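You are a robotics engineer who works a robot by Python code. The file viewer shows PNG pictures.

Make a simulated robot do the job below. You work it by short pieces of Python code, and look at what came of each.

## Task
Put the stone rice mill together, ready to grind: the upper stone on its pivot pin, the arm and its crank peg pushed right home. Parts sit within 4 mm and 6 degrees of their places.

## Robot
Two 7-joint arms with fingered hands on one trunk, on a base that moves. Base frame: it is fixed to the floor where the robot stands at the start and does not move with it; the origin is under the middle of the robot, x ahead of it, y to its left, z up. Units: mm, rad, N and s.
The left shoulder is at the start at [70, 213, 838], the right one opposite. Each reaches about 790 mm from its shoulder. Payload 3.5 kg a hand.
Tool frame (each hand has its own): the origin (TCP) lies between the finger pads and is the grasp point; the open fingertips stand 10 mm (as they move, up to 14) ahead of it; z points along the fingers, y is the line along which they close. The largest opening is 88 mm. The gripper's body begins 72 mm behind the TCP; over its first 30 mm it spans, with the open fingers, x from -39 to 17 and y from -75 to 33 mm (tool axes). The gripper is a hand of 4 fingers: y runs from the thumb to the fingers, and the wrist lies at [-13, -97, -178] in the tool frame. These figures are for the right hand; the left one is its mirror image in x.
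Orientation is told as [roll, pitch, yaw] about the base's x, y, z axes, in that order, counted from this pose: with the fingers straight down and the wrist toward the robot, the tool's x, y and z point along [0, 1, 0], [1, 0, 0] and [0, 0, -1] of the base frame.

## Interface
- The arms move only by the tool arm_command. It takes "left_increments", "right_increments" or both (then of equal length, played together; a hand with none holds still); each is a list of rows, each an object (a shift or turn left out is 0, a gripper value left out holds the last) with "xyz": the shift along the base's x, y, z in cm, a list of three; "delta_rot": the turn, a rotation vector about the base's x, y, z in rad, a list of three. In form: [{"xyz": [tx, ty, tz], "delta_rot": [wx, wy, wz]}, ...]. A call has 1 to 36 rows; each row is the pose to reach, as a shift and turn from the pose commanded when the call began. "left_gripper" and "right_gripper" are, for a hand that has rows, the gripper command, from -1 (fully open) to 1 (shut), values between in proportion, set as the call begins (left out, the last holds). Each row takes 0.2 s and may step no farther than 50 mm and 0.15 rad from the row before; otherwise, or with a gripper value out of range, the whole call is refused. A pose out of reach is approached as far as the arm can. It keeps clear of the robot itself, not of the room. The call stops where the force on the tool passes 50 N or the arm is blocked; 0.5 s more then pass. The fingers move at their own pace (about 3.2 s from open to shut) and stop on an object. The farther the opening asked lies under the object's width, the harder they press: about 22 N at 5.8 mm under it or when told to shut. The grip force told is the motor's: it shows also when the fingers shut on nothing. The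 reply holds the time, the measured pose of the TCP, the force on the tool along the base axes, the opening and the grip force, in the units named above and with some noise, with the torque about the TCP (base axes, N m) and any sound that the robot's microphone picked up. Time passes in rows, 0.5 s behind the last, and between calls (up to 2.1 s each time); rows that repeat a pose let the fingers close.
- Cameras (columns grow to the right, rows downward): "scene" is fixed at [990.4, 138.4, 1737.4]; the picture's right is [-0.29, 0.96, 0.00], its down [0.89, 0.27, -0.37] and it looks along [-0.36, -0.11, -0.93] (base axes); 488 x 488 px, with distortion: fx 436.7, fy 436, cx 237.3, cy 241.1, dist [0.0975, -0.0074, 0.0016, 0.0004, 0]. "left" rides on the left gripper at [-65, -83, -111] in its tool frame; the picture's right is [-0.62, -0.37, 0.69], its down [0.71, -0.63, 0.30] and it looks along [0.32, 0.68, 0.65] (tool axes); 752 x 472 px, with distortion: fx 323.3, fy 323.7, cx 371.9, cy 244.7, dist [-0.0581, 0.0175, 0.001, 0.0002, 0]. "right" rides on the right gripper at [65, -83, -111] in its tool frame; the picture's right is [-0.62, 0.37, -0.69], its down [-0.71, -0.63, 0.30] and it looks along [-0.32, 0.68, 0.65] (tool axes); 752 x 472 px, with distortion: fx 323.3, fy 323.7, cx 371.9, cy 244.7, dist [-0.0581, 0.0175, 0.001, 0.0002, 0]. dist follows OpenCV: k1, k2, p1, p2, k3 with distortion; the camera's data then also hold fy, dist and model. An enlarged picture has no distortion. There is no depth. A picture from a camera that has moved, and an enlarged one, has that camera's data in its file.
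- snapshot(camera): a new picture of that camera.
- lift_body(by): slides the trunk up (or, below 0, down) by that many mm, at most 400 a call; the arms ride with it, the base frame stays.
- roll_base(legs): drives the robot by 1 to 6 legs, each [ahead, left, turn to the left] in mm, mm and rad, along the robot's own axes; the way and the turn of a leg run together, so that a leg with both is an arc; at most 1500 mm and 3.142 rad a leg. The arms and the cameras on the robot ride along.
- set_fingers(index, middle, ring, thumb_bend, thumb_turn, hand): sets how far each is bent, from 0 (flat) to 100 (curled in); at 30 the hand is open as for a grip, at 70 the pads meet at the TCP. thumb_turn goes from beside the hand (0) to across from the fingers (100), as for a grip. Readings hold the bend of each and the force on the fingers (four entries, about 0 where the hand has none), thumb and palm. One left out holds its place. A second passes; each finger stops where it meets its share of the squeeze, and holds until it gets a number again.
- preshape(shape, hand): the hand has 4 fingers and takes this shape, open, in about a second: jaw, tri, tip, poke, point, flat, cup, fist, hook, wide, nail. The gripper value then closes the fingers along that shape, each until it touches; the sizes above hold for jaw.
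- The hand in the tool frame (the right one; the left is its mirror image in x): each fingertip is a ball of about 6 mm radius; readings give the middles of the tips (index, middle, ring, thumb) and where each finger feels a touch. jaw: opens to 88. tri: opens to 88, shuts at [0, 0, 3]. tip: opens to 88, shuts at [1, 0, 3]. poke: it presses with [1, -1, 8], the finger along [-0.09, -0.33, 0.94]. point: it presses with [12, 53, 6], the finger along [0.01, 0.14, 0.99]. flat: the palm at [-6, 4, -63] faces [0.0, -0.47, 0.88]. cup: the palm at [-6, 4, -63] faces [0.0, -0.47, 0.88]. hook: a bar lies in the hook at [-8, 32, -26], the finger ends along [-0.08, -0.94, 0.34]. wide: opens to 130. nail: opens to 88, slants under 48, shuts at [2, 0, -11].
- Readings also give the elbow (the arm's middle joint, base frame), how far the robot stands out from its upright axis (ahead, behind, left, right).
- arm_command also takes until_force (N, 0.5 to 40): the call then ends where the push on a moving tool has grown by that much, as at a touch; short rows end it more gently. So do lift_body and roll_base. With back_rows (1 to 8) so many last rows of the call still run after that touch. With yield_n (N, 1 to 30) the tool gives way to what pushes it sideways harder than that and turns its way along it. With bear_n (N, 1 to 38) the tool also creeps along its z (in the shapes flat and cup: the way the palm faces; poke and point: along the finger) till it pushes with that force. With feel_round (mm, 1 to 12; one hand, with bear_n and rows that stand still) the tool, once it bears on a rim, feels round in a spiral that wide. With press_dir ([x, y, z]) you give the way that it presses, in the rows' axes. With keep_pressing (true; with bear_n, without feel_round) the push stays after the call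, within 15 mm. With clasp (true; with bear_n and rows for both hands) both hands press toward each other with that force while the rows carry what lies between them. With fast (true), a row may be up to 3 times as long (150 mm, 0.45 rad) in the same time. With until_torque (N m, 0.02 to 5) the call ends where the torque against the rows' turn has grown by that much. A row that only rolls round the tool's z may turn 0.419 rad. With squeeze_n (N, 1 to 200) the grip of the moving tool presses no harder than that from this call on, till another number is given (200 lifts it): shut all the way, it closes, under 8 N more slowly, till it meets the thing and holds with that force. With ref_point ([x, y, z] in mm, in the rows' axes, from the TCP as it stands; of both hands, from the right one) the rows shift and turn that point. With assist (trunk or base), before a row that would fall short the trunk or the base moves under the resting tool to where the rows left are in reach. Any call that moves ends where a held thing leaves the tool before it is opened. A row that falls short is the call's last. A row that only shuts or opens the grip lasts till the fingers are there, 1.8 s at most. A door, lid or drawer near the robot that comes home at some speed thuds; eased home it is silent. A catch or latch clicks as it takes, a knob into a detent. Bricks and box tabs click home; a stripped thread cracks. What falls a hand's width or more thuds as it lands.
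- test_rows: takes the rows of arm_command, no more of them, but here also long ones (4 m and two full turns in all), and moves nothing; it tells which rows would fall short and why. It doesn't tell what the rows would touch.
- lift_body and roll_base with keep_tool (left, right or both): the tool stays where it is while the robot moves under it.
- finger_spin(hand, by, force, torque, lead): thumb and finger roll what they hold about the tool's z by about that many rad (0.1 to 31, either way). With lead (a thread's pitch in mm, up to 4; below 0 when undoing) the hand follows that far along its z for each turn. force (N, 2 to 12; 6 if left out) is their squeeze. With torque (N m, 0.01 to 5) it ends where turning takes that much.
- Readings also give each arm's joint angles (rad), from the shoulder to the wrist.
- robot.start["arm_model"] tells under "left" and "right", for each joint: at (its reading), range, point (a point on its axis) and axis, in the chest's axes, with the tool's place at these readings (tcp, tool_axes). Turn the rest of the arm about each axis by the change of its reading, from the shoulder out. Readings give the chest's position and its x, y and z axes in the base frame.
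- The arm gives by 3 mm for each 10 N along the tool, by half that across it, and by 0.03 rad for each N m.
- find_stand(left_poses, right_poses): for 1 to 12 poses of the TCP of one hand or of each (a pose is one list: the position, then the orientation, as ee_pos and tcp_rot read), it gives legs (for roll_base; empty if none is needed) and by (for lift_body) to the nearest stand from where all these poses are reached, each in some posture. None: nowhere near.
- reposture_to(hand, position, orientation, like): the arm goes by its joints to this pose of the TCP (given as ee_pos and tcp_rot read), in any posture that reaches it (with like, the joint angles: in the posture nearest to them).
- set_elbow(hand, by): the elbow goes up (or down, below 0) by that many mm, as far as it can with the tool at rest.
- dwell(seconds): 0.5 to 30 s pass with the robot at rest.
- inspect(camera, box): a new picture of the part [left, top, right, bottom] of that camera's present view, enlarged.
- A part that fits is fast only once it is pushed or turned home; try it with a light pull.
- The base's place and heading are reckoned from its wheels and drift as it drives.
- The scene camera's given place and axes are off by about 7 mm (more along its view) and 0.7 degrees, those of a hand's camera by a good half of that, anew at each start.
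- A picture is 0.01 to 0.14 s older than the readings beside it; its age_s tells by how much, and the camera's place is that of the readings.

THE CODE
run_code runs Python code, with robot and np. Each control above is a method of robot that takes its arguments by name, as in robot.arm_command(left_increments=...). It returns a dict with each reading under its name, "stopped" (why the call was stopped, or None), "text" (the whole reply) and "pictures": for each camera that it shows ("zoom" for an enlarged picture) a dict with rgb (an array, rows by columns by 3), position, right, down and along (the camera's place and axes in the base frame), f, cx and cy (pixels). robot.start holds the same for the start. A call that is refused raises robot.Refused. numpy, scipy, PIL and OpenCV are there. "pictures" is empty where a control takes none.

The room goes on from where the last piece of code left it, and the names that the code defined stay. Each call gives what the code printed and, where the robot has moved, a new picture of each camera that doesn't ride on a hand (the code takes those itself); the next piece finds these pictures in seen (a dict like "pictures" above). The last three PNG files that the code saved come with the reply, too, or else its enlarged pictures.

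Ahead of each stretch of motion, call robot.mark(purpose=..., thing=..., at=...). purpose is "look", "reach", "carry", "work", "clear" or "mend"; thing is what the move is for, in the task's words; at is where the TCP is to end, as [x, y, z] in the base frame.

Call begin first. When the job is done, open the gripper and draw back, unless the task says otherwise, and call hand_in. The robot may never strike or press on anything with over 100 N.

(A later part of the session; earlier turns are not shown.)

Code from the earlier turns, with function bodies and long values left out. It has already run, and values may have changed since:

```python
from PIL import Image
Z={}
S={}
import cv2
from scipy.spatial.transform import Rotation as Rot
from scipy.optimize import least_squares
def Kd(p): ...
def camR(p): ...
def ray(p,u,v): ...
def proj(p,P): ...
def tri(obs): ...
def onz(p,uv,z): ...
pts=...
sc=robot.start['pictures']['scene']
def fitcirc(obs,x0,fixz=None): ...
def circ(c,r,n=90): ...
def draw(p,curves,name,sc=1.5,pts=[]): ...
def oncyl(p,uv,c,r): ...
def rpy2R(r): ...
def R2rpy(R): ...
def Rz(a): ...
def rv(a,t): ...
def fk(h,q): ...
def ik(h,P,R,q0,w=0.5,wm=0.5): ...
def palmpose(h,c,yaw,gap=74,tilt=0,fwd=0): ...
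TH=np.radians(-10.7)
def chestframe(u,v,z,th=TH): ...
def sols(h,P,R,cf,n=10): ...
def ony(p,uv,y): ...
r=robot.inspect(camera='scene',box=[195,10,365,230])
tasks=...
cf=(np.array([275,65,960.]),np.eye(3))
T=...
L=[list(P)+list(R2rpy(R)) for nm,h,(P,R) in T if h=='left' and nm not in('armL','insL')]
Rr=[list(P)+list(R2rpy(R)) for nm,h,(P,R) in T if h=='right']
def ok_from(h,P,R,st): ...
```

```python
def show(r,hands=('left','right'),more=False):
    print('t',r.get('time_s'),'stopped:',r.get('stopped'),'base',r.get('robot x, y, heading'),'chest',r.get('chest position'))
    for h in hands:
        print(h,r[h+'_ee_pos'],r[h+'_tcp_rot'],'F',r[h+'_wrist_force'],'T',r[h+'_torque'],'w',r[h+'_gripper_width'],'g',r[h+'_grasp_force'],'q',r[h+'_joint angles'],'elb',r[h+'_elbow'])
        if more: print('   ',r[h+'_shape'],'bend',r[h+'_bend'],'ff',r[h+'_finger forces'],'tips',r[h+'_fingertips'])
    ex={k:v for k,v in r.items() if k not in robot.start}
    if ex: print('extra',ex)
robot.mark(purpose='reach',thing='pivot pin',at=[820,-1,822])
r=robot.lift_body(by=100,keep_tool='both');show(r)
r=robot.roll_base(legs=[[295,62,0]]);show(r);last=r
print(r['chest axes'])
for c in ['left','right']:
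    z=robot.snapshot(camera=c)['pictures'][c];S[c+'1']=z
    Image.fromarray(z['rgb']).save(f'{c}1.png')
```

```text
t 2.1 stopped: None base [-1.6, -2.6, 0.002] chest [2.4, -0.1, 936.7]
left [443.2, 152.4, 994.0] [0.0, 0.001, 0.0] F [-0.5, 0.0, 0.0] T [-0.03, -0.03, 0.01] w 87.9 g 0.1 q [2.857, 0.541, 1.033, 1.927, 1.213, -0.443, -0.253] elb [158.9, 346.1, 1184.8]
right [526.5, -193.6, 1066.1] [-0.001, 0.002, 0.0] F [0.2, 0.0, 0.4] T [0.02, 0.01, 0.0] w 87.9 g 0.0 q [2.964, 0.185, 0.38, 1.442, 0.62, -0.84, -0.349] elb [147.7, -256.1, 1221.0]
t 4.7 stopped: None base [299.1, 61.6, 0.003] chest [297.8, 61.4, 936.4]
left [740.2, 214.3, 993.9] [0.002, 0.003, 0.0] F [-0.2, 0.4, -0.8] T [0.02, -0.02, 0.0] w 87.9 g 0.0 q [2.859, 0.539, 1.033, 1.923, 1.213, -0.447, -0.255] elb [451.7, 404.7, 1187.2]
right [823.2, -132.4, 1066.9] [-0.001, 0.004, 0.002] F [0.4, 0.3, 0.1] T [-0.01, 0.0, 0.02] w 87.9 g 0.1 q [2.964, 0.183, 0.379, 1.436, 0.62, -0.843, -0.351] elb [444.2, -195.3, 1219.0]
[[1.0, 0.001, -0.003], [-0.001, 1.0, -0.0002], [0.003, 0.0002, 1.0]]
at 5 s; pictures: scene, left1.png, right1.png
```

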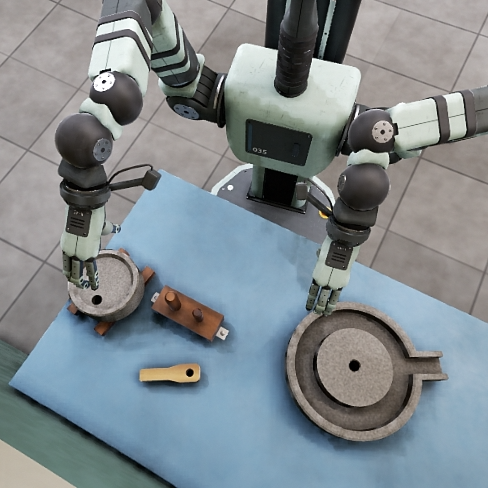

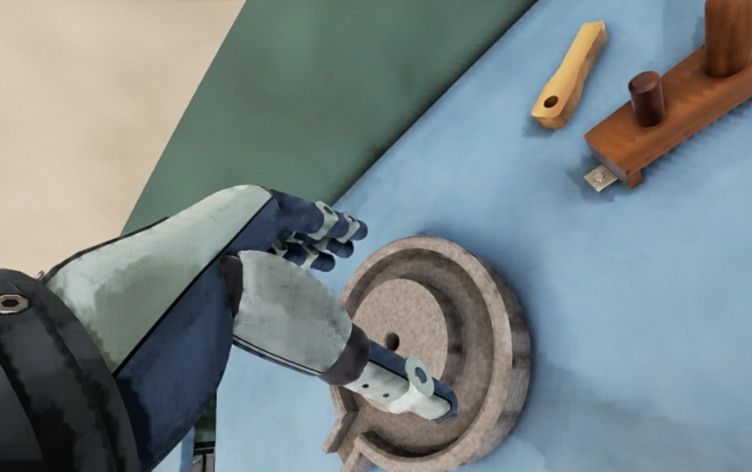

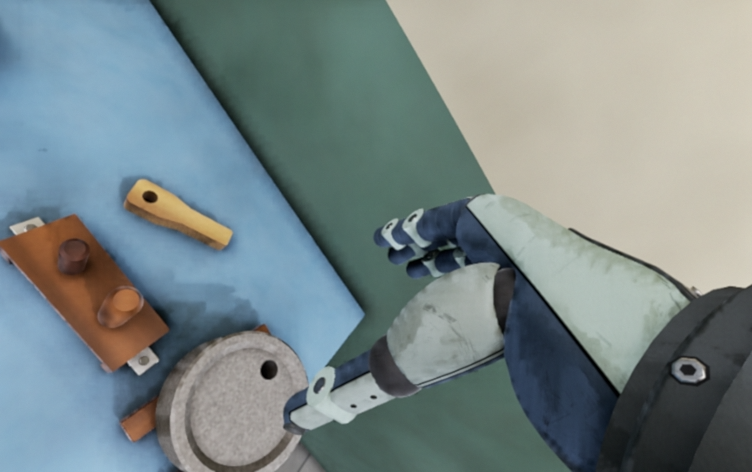

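```python
def zoom(n,c,b):
    r=robot.inspect(camera=c,box=b);z=r['pictures']['zoom'];z['cam']=c;Z[n]=z;return z
zoom('l1_pegs','left',[520,0,752,200]);zoom('l1_base','left',[320,260,480,420]);zoom('r1_pegs','right',[0,170,260,390]);
```

```text
at 5 s; pictures: 049_zoom.png, 050_zoom.png, 051_zoom.png
```

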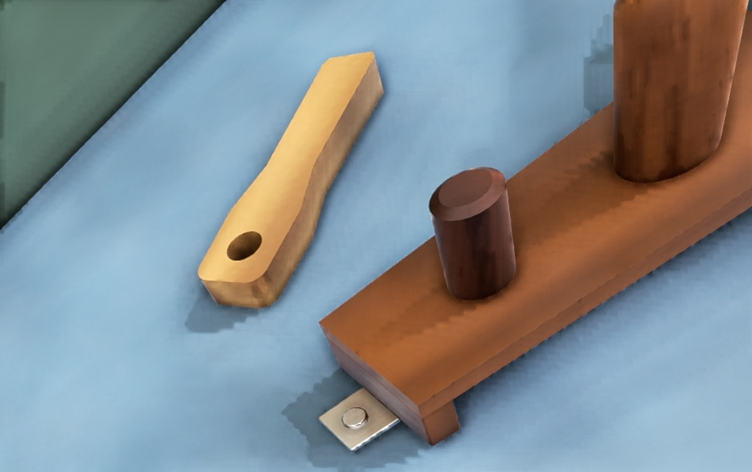

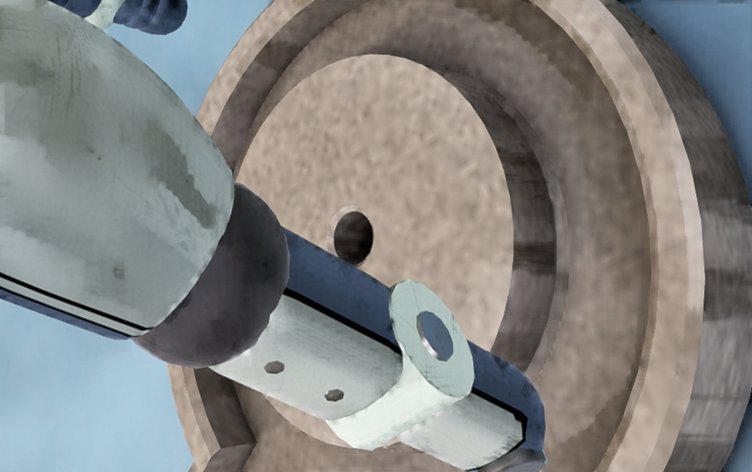

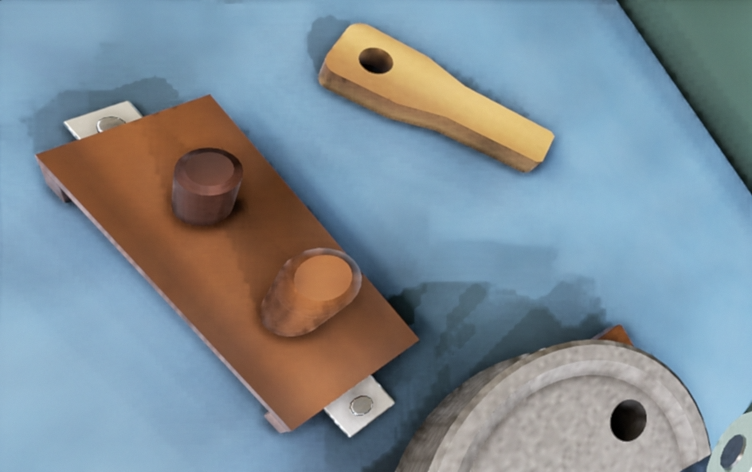

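```python
zoom('r1_stone','right',[110,300,380,472]);zoom('s1_lhand','scene',[285,240,367,322]);zoom('s1_rhand','scene',[50,212,132,294]);
rd1=robot.snapshot(camera='scene');show(rd1,more=True)
```

```text
t None stopped: None base None chest None
Traceback (most recent call last):
  File "code14", line 3, in <module>
    rd1=robot.snapshot(camera='scene');show(rd1,more=True)
                                       ~~~~^^^^^^^^^^^^^^^
  File "code12", line 5, in show
    print(h,r[h+'_ee_pos'],r[h+'_tcp_rot'],'F',r[h+'_wrist_force'],'T',r[h+'_torque'],'w',r[h+'_gripper_width'],'g',r[h+'_grasp_force'],'q',r[h+'_joint angles'],'elb',r[h+'_elbow'])
            ~^^^^^^^^^^^^^
KeyError: 'left_ee_pos'
at 5 s; pictures: 052_zoom.png, 053_zoom.png, 054_zoom.png
```

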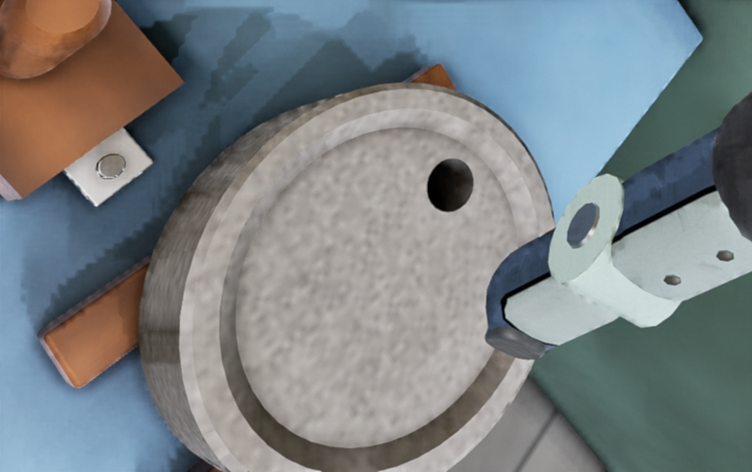

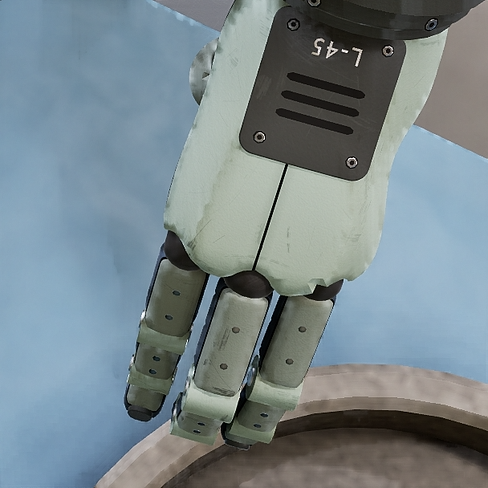

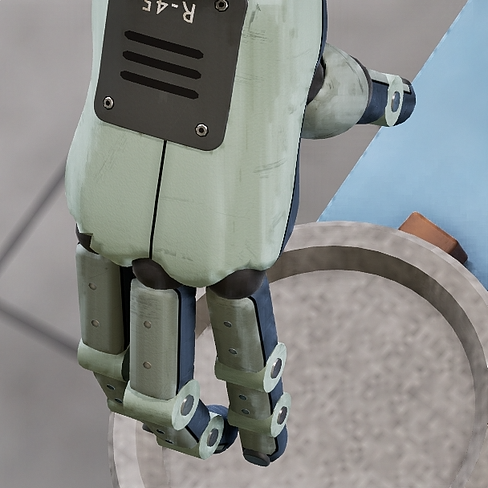

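```python
def pose(r,h): return np.array(r[h+'_ee_pos'],float),rpy2R(r[h+'_tcp_rot'])
def sph(p,C,r):
    d=C-p['position'];d/=np.linalg.norm(d);a=np.cross(d,[0,0,1.]);a/=np.linalg.norm(a);b=np.cross(d,a);t=np.linspace(0,2*np.pi,40)
    return C+r*(np.outer(np.cos(t),a)+np.outer(np.sin(t),b))
TIPS=np.array([[5.1,49.4,2.1],[-9.3,50,2.9],[-23,50.2,-.4],[.4,-49.7,.8]])
rd1=last
zoom('l1_tips','left',[280,190,480,440]);zoom('r1_tips','right',[264,190,464,440])
for h,n in [('left','l1_tips'),('right','r1_tips')]:
    P,R=pose(rd1,h);m=np.array([-1 if h=='left' else 1,1,1])
    draw(Z[n],[sph(Z[n],P+R@(t*m),6) for t in TIPS],n+'.png',1.5)
```

```text
at 5 s; pictures: l1_tips.png, r1_tips.png
```

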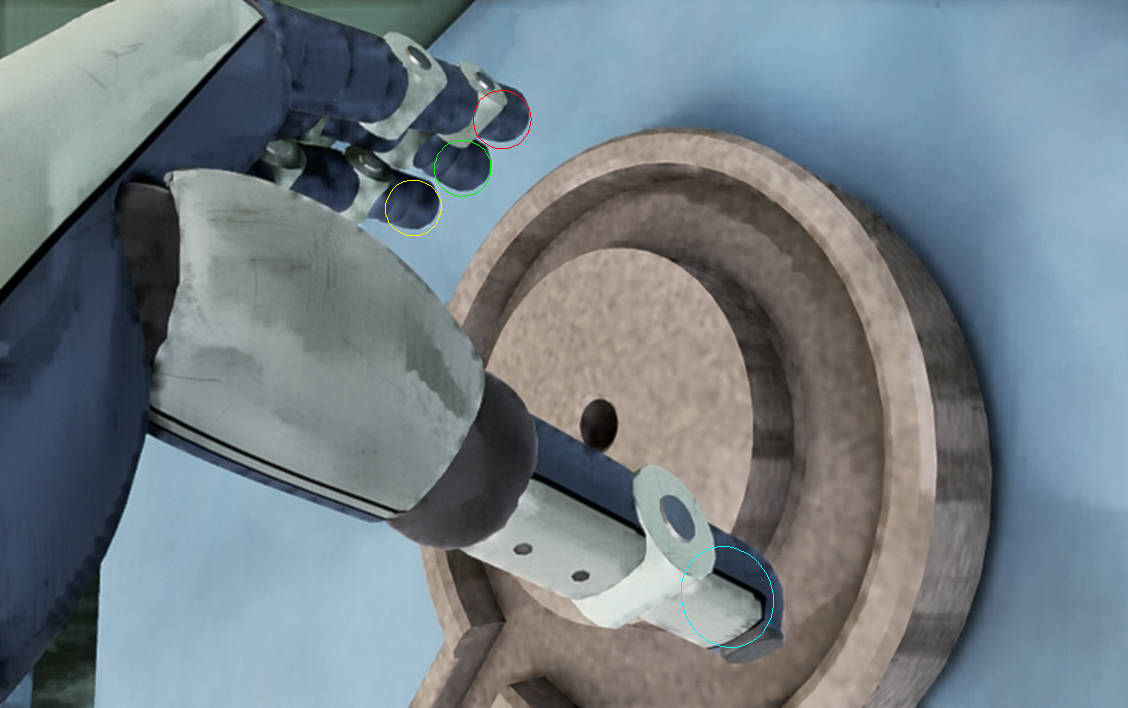

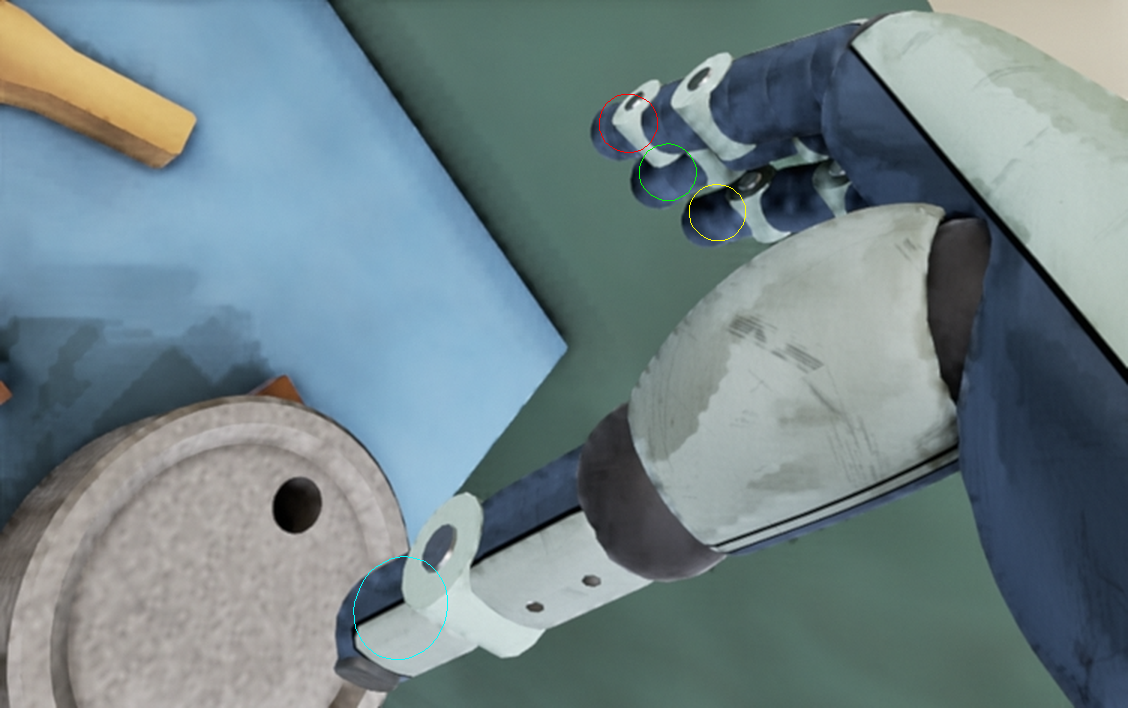

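```python
for n in ['stone','pegs','base','s_hole','s_rhand','s_lhand','s_body']: Z[n]['cam']='scene'
for n in ['r_stone','r_pegs','r_sock']: Z[n]['cam']='right';Z[n]['ep']=0
for n in ['l_pegs','l_base','l_under']: Z[n]['cam']='left';Z[n]['ep']=0
Z['sc']=dict(sc,cam='scene');Z['right0']=dict(S['right0'],cam='right',ep=0)
for n,z in Z.items(): z.setdefault('ep',1)
EP=1
def zoom(n,c,b):
    r=robot.inspect(camera=c,box=[int(round(v)) for v in b]);z=r['pictures']['zoom'];z['cam']=c;z['ep']=EP;z['rd']=last;Z[n]=z;return z
def snap(n,c,save=True):
    z=robot.snapshot(camera=c)['pictures'][c];z['cam']=c;z['ep']=EP;z['rd']=last;Z[n]=z
    if save: Image.fromarray(z['rgb']).save(n+'.png')
    return z
OBS={k:list(v) for k,v in pts.items()}
def add(n,**kw):
    for k,uv in kw.items():
        OBS[k]=[o for o in OBS.get(k,[]) if o[0]!=n]+[(n,uv)]
add('l1_pegs',pin_top=(465.5,188),arm_hole=(244.5,246),holder_c1=(419,407),holder_c4=(319.5,322),screwL=(354,416.5))
add('r1_pegs',pin_top=(208.5,169),peg_top=(323,277.5),arm_hole=(376,61),holder_c1=(35.5,154),holder_c2=(291,430),holder_c3=(420,339.5),holder_c4=(211,94.5),screwR=(361,405),feed=(628.5,420.5))
add('r1_stone',feed=(450.5,185),holder_c3=(184.5,82),screwR=(111,165.5),tfar=(702,40))
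add('r_stone',tfar=(666,186));add('sc',tfar=(8.5,384))
add('s_hole',hole=(248,242));add('l1_base',hole=(352.5,236))
# hand-fixed points: (picture, hand, reading, epoch, name, uv)
HP0={'i':TIPS[0],'m':TIPS[1],'r':TIPS[2],'sa':np.array([5,5,-90.]),'sb':np.array([-25,5,-90.]),'sc':np.array([2,-25,-105.]),'sd':np.array([-22,-25,-105.]),'t1':np.array([5,-55,-25.]),'t2':np.array([5,-55,-18.])}
HPs={'i':.3,'m':.3,'r':.3}
HO=[]
def f15(u,v): return ((u+.5)/1.5-.5,(v+.5)/1.5-.5)
for k,uv in dict(i=(501,114),m=(461.5,164),r=(412,203),t1=(522.5,549),t2=(581,576)).items(): HO.append(('l1_tips','left',rd1,1,k,f15(*uv)))
for k,uv in dict(i=(619,131),m=(659,179),r=(709.5,218),t1=(591.5,580.5),t2=(534.5,607)).items(): HO.append(('r1_tips','right',rd1,1,k,f15(*uv)))
for k,uv in dict(sa=(259.5,136.5),sb=(351.5,162),sc=(292,24.5),sd=(388,52)).items(): HO.append(('s1_lhand','left',rd1,1,k,uv))
for k,uv in dict(sa=(201.5,129.5),sb=(108.5,102.5),sc=(221,3.5)).items(): HO.append(('s1_rhand','right',rd1,1,k,uv))
for k,uv in dict(sa=(190,295),sb=(227,305.5),sc=(204.5,238.5),sd=(243.5,249)).items(): HO.append(('s_lhand','left',robot.start,0,k,uv))
for k,uv in dict(sa=(143.5,217.5),sb=(192,232),sc=(153,143.5),sd=(204,158)).items(): HO.append(('s_rhand','right',robot.start,0,k,uv))
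HO.append(('s1_lhand','left',rd1,1,'i',(144.5,398)));HO.append(('s1_rhand','right',rd1,1,'i',(265,440)))
CAL={'scene':np.zeros(6),'left':np.zeros(6),'right':np.zeros(6),0:np.zeros(3),1:np.zeros(3)}
EPC={0:np.array([0,0,0.]),1:np.array([299,61,0.])}
def epT(P,R,ep,C):
    d=C[ep];Q=Rz(d[2]);return Q@(P-EPC[ep])+EPC[ep]+[d[0],d[1],0],Q@R
def corr(p,C=None):
    C=C or CAL
    if isinstance(p,str): p=Z[p]
    c=C[p['cam']];R=camR(p);P=np.array(p['position'],float)+R@c[:3];R=R@Rot.from_rotvec(c[3:]).as_matrix()
    if p['cam']!='scene': P,R=epT(P,R,p['ep'],C)
    return dict(p,position=P,right=R[:,0],down=R[:,1],along=R[:,2])
def ndc(p,uv):
    K,d=Kd(p);return cv2.undistortPoints(np.array([[uv]],float),K,d)[0,0]
KNOWN={}
def BA(verbose=True):
    global CAL,PT,HP
    names=[k for k in OBS if len(OBS[k])>1];hn=list(HP0);eps=[e for e in EPC if e!=EP]
    ob=[(i,n,ndc(Z[n],uv)) for i,k in enumerate(names) for n,uv in OBS[k]]
    hob=[(n,h,pose(rd,h),ep,hn.index(k),ndc(Z[n],uv)) for n,h,rd,ep,k,uv in HO]
    pics=set(o[1] for o in ob)|set(o[0] for o in hob)
    x0=np.r_[np.zeros(18+3*len(eps)),np.concatenate([tri([(Z[a],uv) for a,uv in OBS[k]])[0] for k in names]),np.concatenate([HP0[k] for k in hn])]
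    def un(x):
        C={'scene':x[:6],'left':x[6:12],'right':x[12:18],EP:np.zeros(3)};j=18
        for e in eps: C[e]=x[j:j+3];j+=3
        return C,x[j:j+3*len(names)].reshape(-1,3),x[j+3*len(names):].reshape(-1,3)
    def res(x,raw=False):
        C,P,H=un(x);cp={}
        for n in pics:
            c=corr(n,C);cp[n]=(c['position'],np.array([c['right'],c['down'],c['along']]))
        o=[];rw=[]
        def one(n,X,xy,lab):
            q=cp[n][1]@(X-cp[n][0]);e=(q[:2]/q[2]-xy)*q[2];s=np.hypot(.35,q[2]*np.hypot(.8/Z[n]['f'],0 if Z[n]['cam']=='scene' else .0007));o.extend(e/s);rw.append((lab,n,e))
        for i,n,xy in ob: one(n,P[i],xy,names[i])
        for n,h,(Pt,Rt),ep,j,xy in hob:
            Pt,Rt=epT(Pt,Rt,ep,C);one(n,Pt+Rt@(H[j]*[-1 if h=='left' else 1,1,1]),xy,hn[j])
        if raw: return rw
        o.extend(C['scene']/[4,4,7,.008,.008,.008])
        for h in('left','right'): o.extend(C[h]/[2.2,2.2,3.5,.0045,.0045,.0045])
        for e in eps: o.extend(C[e]/[5,5,.006])
        for j,k in enumerate(hn): o.extend((H[j]-HP0[k])/HPs.get(k,30))
        for k,(X,s) in KNOWN.items(): o.extend((P[names.index(k)]-X)/s)
        return np.array(o)
    s=least_squares(res,x0,x_scale='jac',loss='soft_l1',f_scale=2,max_nfev=25)
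    CAL,P,H=un(s.x);PT=dict(zip(names,P));HP=dict(zip(hn,H))
    sd=np.sqrt(np.diag(np.linalg.pinv(s.jac.T@s.jac)));_,Ps,_=un(sd)
    if verbose:
        for k,v in CAL.items(): print(k,np.round(v,4).tolist())
        for k,a,b in zip(names,P,Ps): print(k,a,b)
        rw=res(s.x,True);print('rms',np.sqrt(np.mean([e**2 for _,_,e in rw])),[(a,b,e.round(1).tolist()) for a,b,e in rw if np.linalg.norm(e)>1.3])
BA();print(HP)
```

```text
scene [3.7259, 2.8192, 3.9699, -0.0049, 0.0008, 0.0077]
left [-0.0582, -0.1857, 0.0231, -0.0074, 0.0019, 0.0044]
right [2.3926, -0.9644, -0.8159, 0.0033, -0.0041, 0.0035]
1 [0.0, 0.0, 0.0]
0 [-2.0273, -1.5766, 0.0027]
pin_top [824.28   2.99 833.01] [0.7  0.58 1.24]
peg_top [812.92 -56.07 857.7 ] [0.68 0.6  1.23]
arm_hole [936.77  19.59 762.99] [0.91 0.63 1.61]
holder_c1 [803.68  53.05 777.8 ] [0.71 0.63 1.45]
holder_c2 [775.17 -94.12 778.73] [0.75 0.79 1.51]
holder_c3 [ 834.27 -105.66  778.62] [0.78 0.77 1.55]
holder_c4 [862.61  41.45 778.73] [0.77 0.61 1.49]
screwL [835.68  59.15 743.92] [0.83 0.68 1.69]
screwR [ 802.27 -111.84  744.04] [0.8  0.85 1.69]
feed [ 855.46 -212.13  816.82] [0.82 0.93 1.46]
tfar [1059.63 -341.18  740.63] [1.86 1.57 2.39]
hole [829.1  338.75 807.79] [0.7  0.93 1.39]
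rms 3.2207172500576413 [('sd', 's1_lhand', [-1.2, -2.6]), ('sb', 's1_rhand', [6.8, 0.2]), ('sa', 's_lhand', [-0.3, -5.4]), ('sb', 's_lhand', [1.1, 0.7]), ('sc', 's_lhand', [-0.2, -5.2]), ('sd', 's_lhand', [0.3, 2.7]), ('sa', 's_rhand', [21.1, 1.2]), ('sb', 's_rhand', [-17.9, -3.2]), ('sc', 's_rhand', [21.8, 1.5]), ('sd', 's_rhand', [-14.4, -0.1])]
{'i': array([ 5.2 , 49.36,  2.11]), 'm': array([-9.29, 49.97,  2.94]), 'r': array([-22.96,  50.24,  -0.42]), 'sa': array([   1.62,    2.12, -101.58]), 'sb': array([-24.11,  -4.78, -83.81]), 'sc': array([   2.26,  -22.47, -120.82]), 'sd': array([-24.42, -36.32, -94.13]), 't1': array([  7.71, -48.97, -43.69]), 't2': array([  4.07, -49.79, -32.07])}
at 5 s; pictures: none, as the robot has not moved
```

```python
HO[:]=[o for o in HO if o[0]!='s_rhand']
for k,uv in dict(sb=(143.5,217.5),sa=(192,232),sd=(153,143.5),sc=(204,158)).items(): HO.append(('s_rhand','right',robot.start,0,k,uv))
BA();print(HP)
from scipy.ndimage import map_coordinates,gaussian_filter
def edgepts(p,curve,w=5,sig=1.2,thr=4):
    im=gaussian_filter(p['rgb'].astype(float),(sig,sig,0));uv=proj(p,curve);tg=np.gradient(uv,axis=0);nr=np.c_[tg[:,1],-tg[:,0]];nr/=np.linalg.norm(nr,axis=1)[:,None]
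    s=np.arange(-w,w+.01,.25);out=[]
    for a,n in zip(uv,nr):
        q=a+np.outer(s,n)
        if q.min()<1 or q[:,0].max()>im.shape[1]-2 or q[:,1].max()>im.shape[0]-2: continue
        g=np.linalg.norm([np.gradient(map_coordinates(im[...,c],[q[:,1],q[:,0]],order=1),.25) for c in range(3)],axis=0)
        g=np.convolve(g,np.ones(5)/5,'same');i=g.argmax()
        if 2<i<len(s)-3 and g[i]>thr: out.append(q[i])
    return out
def rfit(obs,x0,fix={}):
    rs=[(np.array(p['position']),np.array([ray(p,*uv)[1] for uv in uvs])) for p,uvs in obs if len(uvs)]
    def res(x):
        return np.concatenate([np.linalg.norm((o+d*((x[2]-o[2])/d[:,2])[:,None])[:,:2]-x[:2],axis=1)-x[3] for o,d in rs]+[[100*(x[k]-v) for k,v in fix.items()]])
    s=least_squares(res,x0,loss='cauchy',f_scale=.4);return s.x,np.median(abs(s.fun)),len(s.fun)
def autocirc(names,x0,fix={},ws=(10,5,3)):
    x=np.array(x0,float)
    for k,v in fix.items(): x[k]=v
    for w in ws:
        x,e,n=rfit([(corr(k),edgepts(corr(k),circ(x[:3],x[3],120),w)) for k in names],x,fix)
    return x,round(e,2),n
LS=autocirc(['s_hole','l1_base','l_base'],list(PT['hole'])+[75]);print('lower stone',LS)
pt=PT['pin_top'];pg=PT['peg_top'];hz=PT['holder_c3'][2]
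draw(corr('l1_pegs'),[circ(pt,7.5),circ(pt-[0,0,3],10),circ([*pt[:2],hz],10),circ([*pg[:2],hz],14)],'a.png')
draw(corr('s_hole'),[circ(LS[0][:3],LS[0][3]),circ(LS[0][:3],12.5),circ(LS[0][:3]-[0,0,2],10.5)],'b.png',2)
c=LS[0][:3]
draw(corr('l1_tips'),[circ(c,LS[0][3]),circ(c-[0,0,10],120),circ(c-[0,0,13],132),circ([c[0],c[1],740],132)],'c.png')
```

```text
scene [3.0638, 8.4639, 3.0377, 0.0026, 0.0024, 0.0099]
left [-0.1904, 0.0215, -0.7709, -0.0064, 0.0027, 0.0043]
right [2.4329, -1.2331, -2.2324, 0.0018, -0.0048, 0.0033]
1 [0.0, 0.0, 0.0]
0 [-0.4515, 1.4256, -0.0003]
pin_top [822.91   3.25 834.95] [0.6  0.53 1.14]
peg_top [811.62 -55.55 859.46] [0.61 0.56 1.15]
arm_hole [934.91  19.51 765.17] [0.77 0.57 1.5 ]
holder_c1 [802.26  53.12 780.24] [0.62 0.58 1.3 ]
holder_c2 [773.62 -93.4  781.13] [0.66 0.72 1.39]
holder_c3 [ 832.53 -105.04  780.93] [0.67 0.7  1.44]
holder_c4 [861.03  41.46 780.95] [0.66 0.56 1.37]
screwL [834.07  59.14 746.54] [0.72 0.63 1.55]
screwR [ 800.55 -111.14  746.62] [0.69 0.77 1.58]
feed [ 853.66 -211.29  818.78] [0.72 0.85 1.39]
tfar [1057.09 -340.48  742.14] [1.74 1.49 2.34]
hole [828.55 338.48 808.22] [0.64 0.85 1.34]
rms 0.3688521343044665 [('sb', 's_lhand', [1.3, -1.0])]
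{'i': array([ 5.18, 49.38,  2.14]), 'm': array([-9.32, 49.96,  2.94]), 'r': array([-23.02,  50.22,  -0.44]), 'sa': array([  0.47,   1.11, -96.75]), 'sb': array([-23.11,   1.38, -97.71]), 'sc': array([   1.19,  -23.62, -116.5 ]), 'sd': array([ -23.04,  -22.61, -118.  ]), 't1': array([  9.59, -50.63, -46.26]), 't2': array([  7.01, -51.97, -36.21])}
lower stone (array([829.15, 338.61, 808.84,  75.05]), np.float64(0.15), 224)
at 5 s; pictures: a.png, b.png, c.png
```

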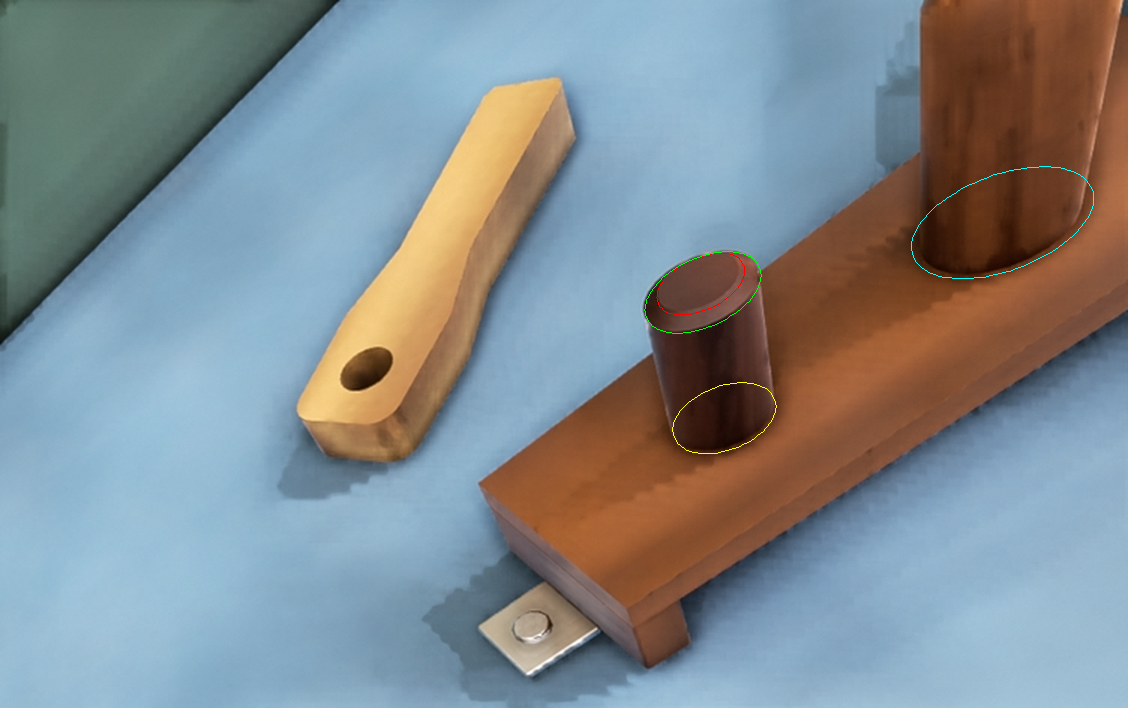

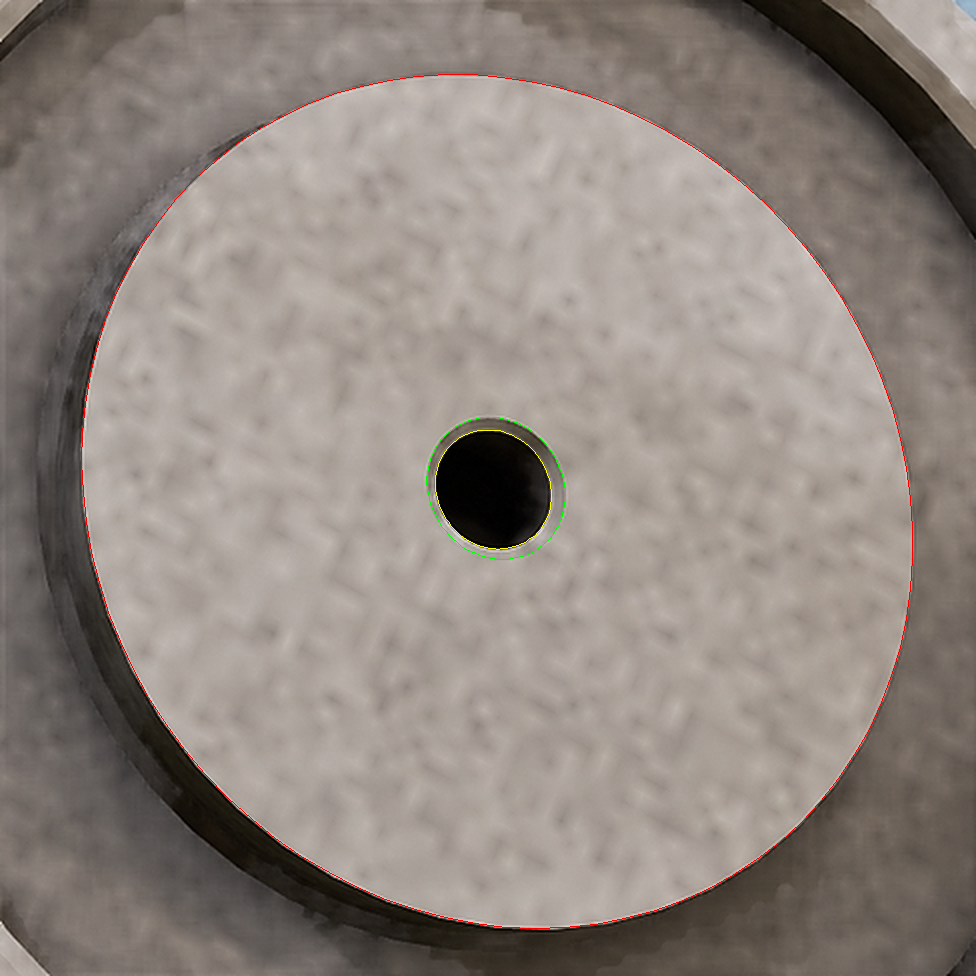

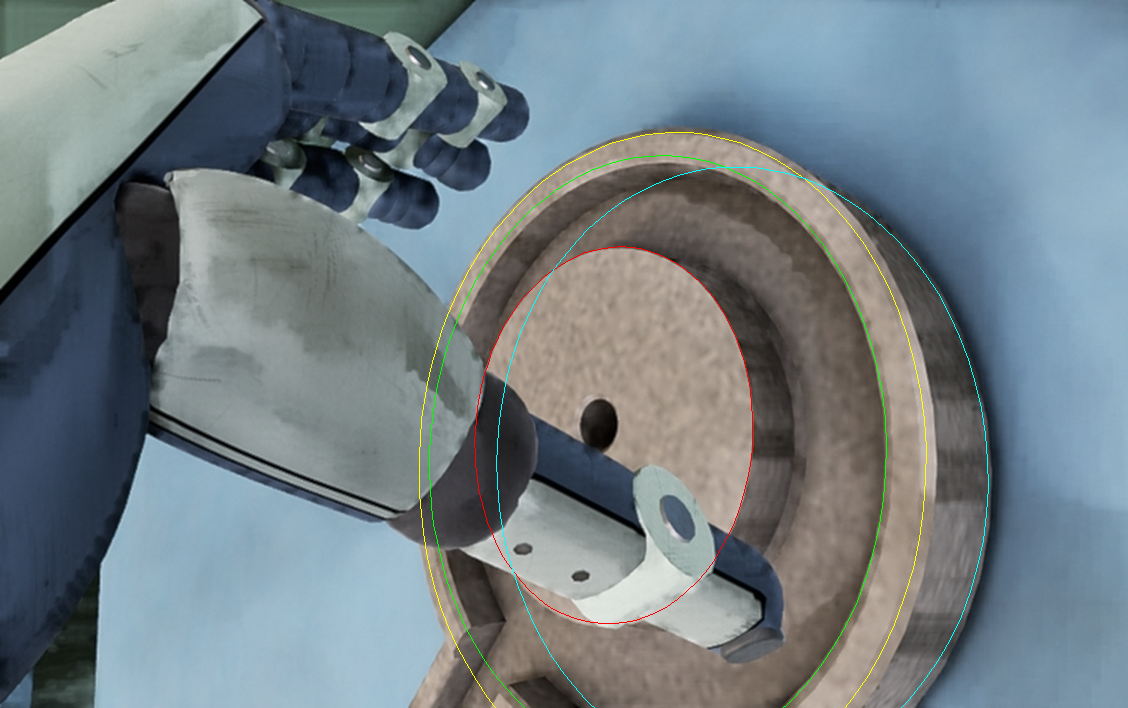

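```python
from scipy.interpolate import CubicSpline,PchipInterpolator
def path(P0,R0_,wps,step=32,rstep=.11,n=None):
    Ps=[np.array(P0,float)]+[np.array(w[0],float) for w in wps];Rs=[R0_]+[w[1] for w in wps]
    d=[max(np.linalg.norm(Ps[i+1]-Ps[i])/step,np.linalg.norm(Rot.from_matrix(Rs[i+1]@Rs[i].T).as_rotvec())/rstep,.2) for i in range(len(wps))]
    s=np.r_[0,np.cumsum(d)];W=np.array([Rot.from_matrix(R@R0_.T).as_rotvec() for R in Rs])
    f=PchipInterpolator(s,np.c_[np.array(Ps)-Ps[0],W])
    ss=np.linspace(0,s[-1],400);Y=f(ss);dd=np.diff(Y,axis=0);L=np.r_[0,np.cumsum(np.maximum(np.linalg.norm(dd[:,:3],axis=1)/step,np.linalg.norm(dd[:,3:],axis=1)/rstep)+1e-6)]
    n=n or min(36,max(2,int(np.ceil(L[-1]+2))))
    k=np.arange(n)+.5;v=np.minimum(1,np.minimum(k,n-k)/2.5);t=np.cumsum(v)/v.sum()
    return f(np.interp(t*L[-1],L,ss))
def torows(Y): return [dict(xyz=(y[:3]/10).tolist(),delta_rot=y[3:].tolist()) for y in np.array(Y,float)]
def plan(left=None,right=None,step=32,rstep=.11,n=None):
    W={h:w for h,w in(('left',left),('right',right)) if w}
    n=n or max(len(path(*pose(last,h),w,step,rstep)) for h,w in W.items())
    return {h+'_increments':torows(path(*pose(last,h),w,step,rstep,n)) for h,w in W.items()}
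def test(**k):
    t=robot.test_rows(**plan(**k));print(t['text']);return t
def cmd(more=False,**k):
    global last
    last=robot.arm_command(**k);show(last,[h for h in('left','right') if h+'_increments' in k],more);return last
def go(left=None,right=None,step=32,rstep=.11,n=None,more=False,**k): return cmd(more=more,**plan(left,right,step,rstep,n),**k)
def gv(w): return 1-2*w/88
RL=rpy2R([0,0,-.3])
t=test(left=[([822.9,3.3,868],RL),([822.9,3.3,826],RL),([822.9,3.3,925],RL),([829,338.6,925],RL),([829,338.6,825],RL)]);print(t.keys())
```

```text
every row is in reach
left fingertips at the last pose, as now bent (base frame): [[872.0, 320.0, 825.0], [877.0, 333.0, 824.0], [881.0, 346.0, 827.0], [778.0, 354.0, 826.0]]
dict_keys(['stopped', 'text', 'every row is in reach', 'left fingertips at the last pose, as now bent (base frame)', 'pictures'])
at 5 s; pictures: scene
```

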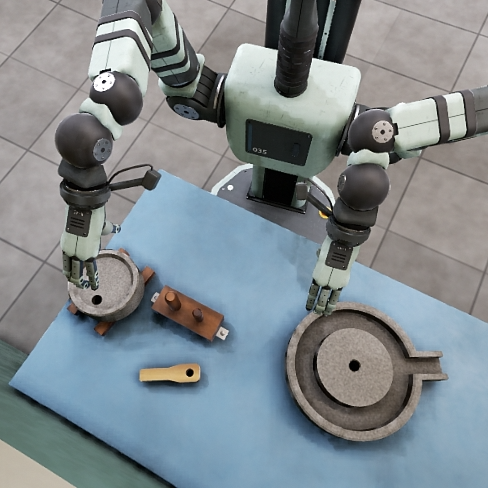

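```python
robot.mark(purpose='reach',thing='pivot pin',at=[823,3,827])
last=robot.preshape(shape='tri',hand='left')
go(left=[([812,35,915],rpy2R([0,0,-.24])),([822.9,3.3,860],RL)],left_gripper=gv(44),more=True)
def zat(n,c,P,half):
    p=snap('_',c,False);u,v=proj(corr(p),P)[0];H,W=p['rgb'].shape[:2]
    hw=half*W/H
    u=np.clip(u,hw,W-hw);v=np.clip(v,half,H-half)
    return zoom(n,c,[u-hw,v-half,u+hw,v+half])
def tipsW(h,r=None):
    r=r or last;P,R=pose(r,h);return np.array(r[h+'_fingertips'])@R.T+P
snap('left2','left')
zat('l2_pin','left',pt,85);p=corr('l2_pin')
draw(p,[circ(pt,7.3),circ(pt-[0,0,3],10),circ([*pt[:2],hz],10)]+[sph(p,t,6) for t in tipsW('left')],'a.png')
```

```text
t 8.9 stopped: None base [299.2, 61.6, 0.003] chest [297.8, 61.2, 935.7]
left [822.2, 5.1, 860.0] [-0.002, 0.006, -0.297] F [-0.5, -0.4, 0.1] T [0.02, -0.01, -0.04] w 43.6 g 0.0 q [2.382, 0.0, 1.054, 1.557, 0.874, -0.197, -0.216] elb [579.6, 252.4, 1140.2]
    tri bend [50.0, 50.0, 95.0, 50.0, 100.0] ff [0.0, 0.0, 0.1, 0.0, 0.1, 0.1] tips [[-7.2, 28.0, 2.9], [7.2, 28.4, 3.0], [20.5, -6.5, -46.1], [-0.1, -27.8, 2.2]]
extra {"left joints allow a turn about the tool's z of": [2.094, -0.524]}
at 9 s; pictures: scene, left2.png, a.png
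```

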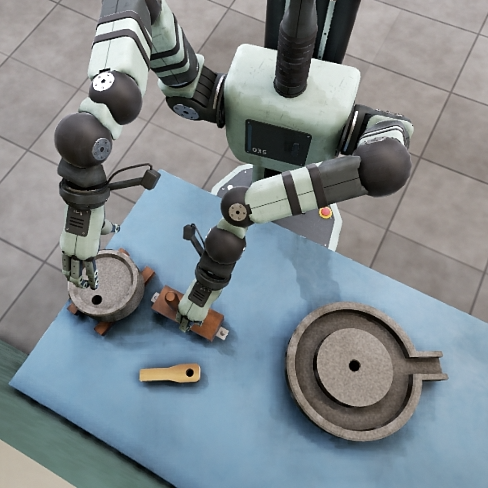

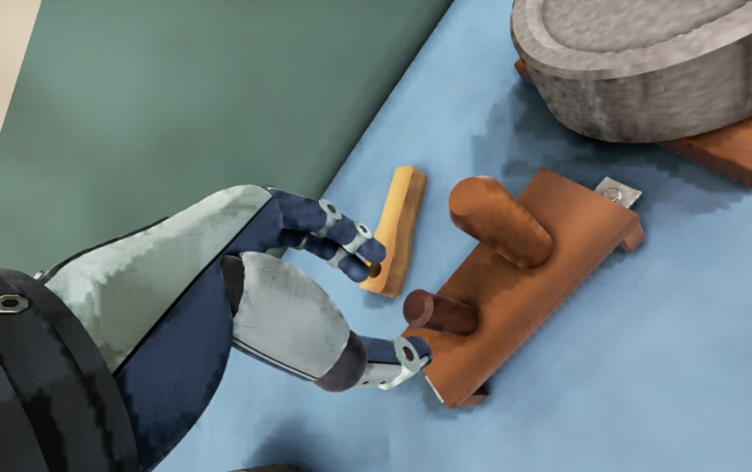

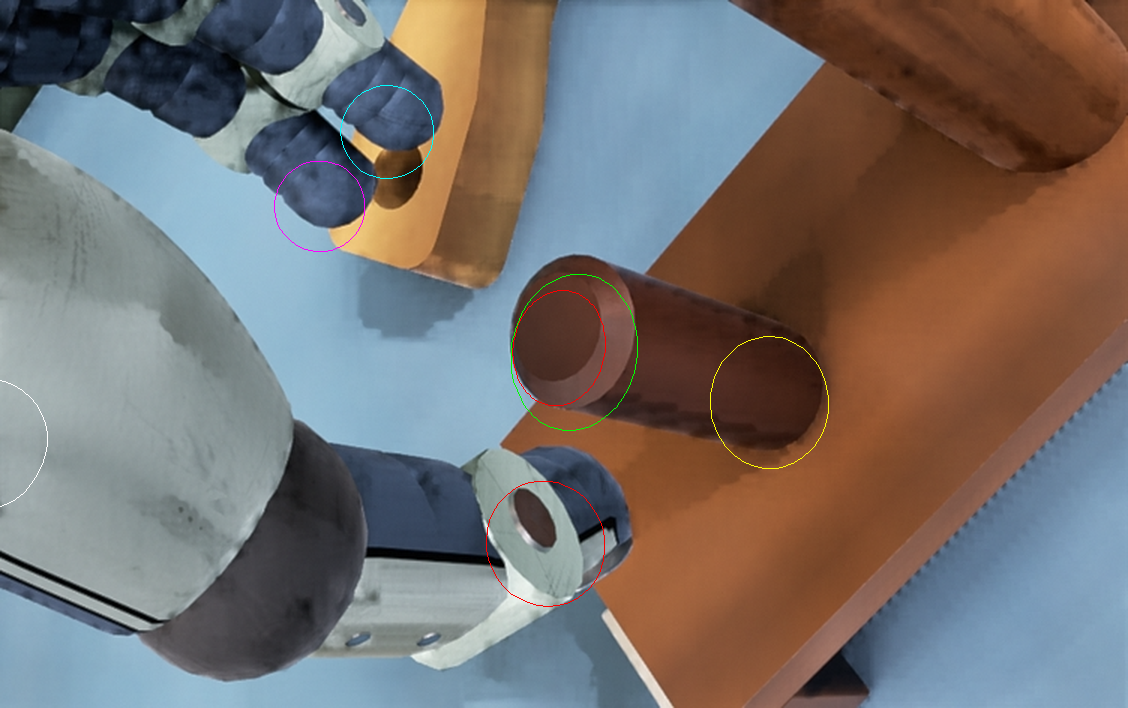

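```python
MC={'left':np.array([[-.6196,-.3685,.693],[.7145,-.6302,.3038],[.3249,.6835,.6537]]).T,'right':np.array([[-.6196,.3685,-.693],[-.7145,-.6302,.3038],[-.3249,.6835,.6537]]).T}
for n,rd in [('l_pegs',robot.start),('l1_pegs',rd1),('l1_base',rd1),('l1_tips',rd1),('left2',last),('l2_pin',last),('r_pegs',robot.start),('r1_pegs',rd1),('r1_tips',rd1)]:
    z=Z[n];h=z['cam'];P,R=pose(rd,h)
    print(n,z['position'],z['f'],z['cx'],z['cy'],R.T@(z['position']-P),1000*Rot.from_matrix((R@MC[h]).T@camR(z)).as_rotvec(),z['age_s'])
snap('left2b','left');z=Z['left2b'];print(z['position'])
p=corr('left2b')
draw(p,[circ(pt,7.3),circ(pt-[0,0,3],10),circ([*pt[:2],hz],10)]+[sph(p,t,6) for t in tipsW('left')],'a.png',pts=[PT[k] for k in PT if k.startswith(('holder','screw','peg'))])
zoom('l2_pin','left',[300,220,570,390]);p=corr('l2_pin')
draw(p,[circ(pt,7.3),circ(pt-[0,0,3],10),circ([*pt[:2],hz],10)]+[sph(p,t,6) for t in tipsW('left')],'b.png')
```

```text
l_pegs [ 360.9   86.4 1106.9] 1022.5 103.4 804.6 [ -65.9   -81.79 -111.98] [-0.56 -0.07 -0.04] 0.051
l1_pegs [ 655.8  148.5 1106.1] 719.7 -164.8 572.3 [ -65.58  -84.74 -112.08] [-1.45  1.47 -2.07] 0.034
l1_base [ 655.8  148.5 1106.1] 933.9 292.8 -44.2 [ -65.58  -84.74 -112.08] [-1.45  1.47 -2.07] 0.034
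l1_tips [ 655.8  148.5 1106.1] 598.7 360.4 102.0 [ -65.58  -84.74 -112.08] [-1.45  1.47 -2.07] 0.034
left2 [724.9 -35.9 971.2] 323.3 371.9 244.7 [ -67.9   -81.71 -110.58] [-0.22  0.15  1.3 ] 0.031
l2_pin [724.9 -35.9 971.2] 876.4 256.2 48.9 [ -67.9   -81.71 -110.58] [-0.22  0.15  1.3 ] 0.031
r_pegs [ 443.2 -130.  1178.2] 1040.8 779.6 615.6 [  64.39  -83.62 -111.1 ] [ 1.52 -0.06  0.82] 0.041
r1_pegs [ 739.9  -66.7 1177.8] 660.7 841.4 161.3 [  65.76  -83.61 -110.63] [ 0.59 -0.16  0.1 ] 0.023
r1_tips [ 739.9  -66.7 1177.8] 598.7 391.1 102.0 [  65.76  -83.61 -110.63] [ 0.59 -0.16  0.1 ] 0.023
[724.9 -35.9 971.2]
at 9 s; pictures: left2b.png, a.png, b.png
```

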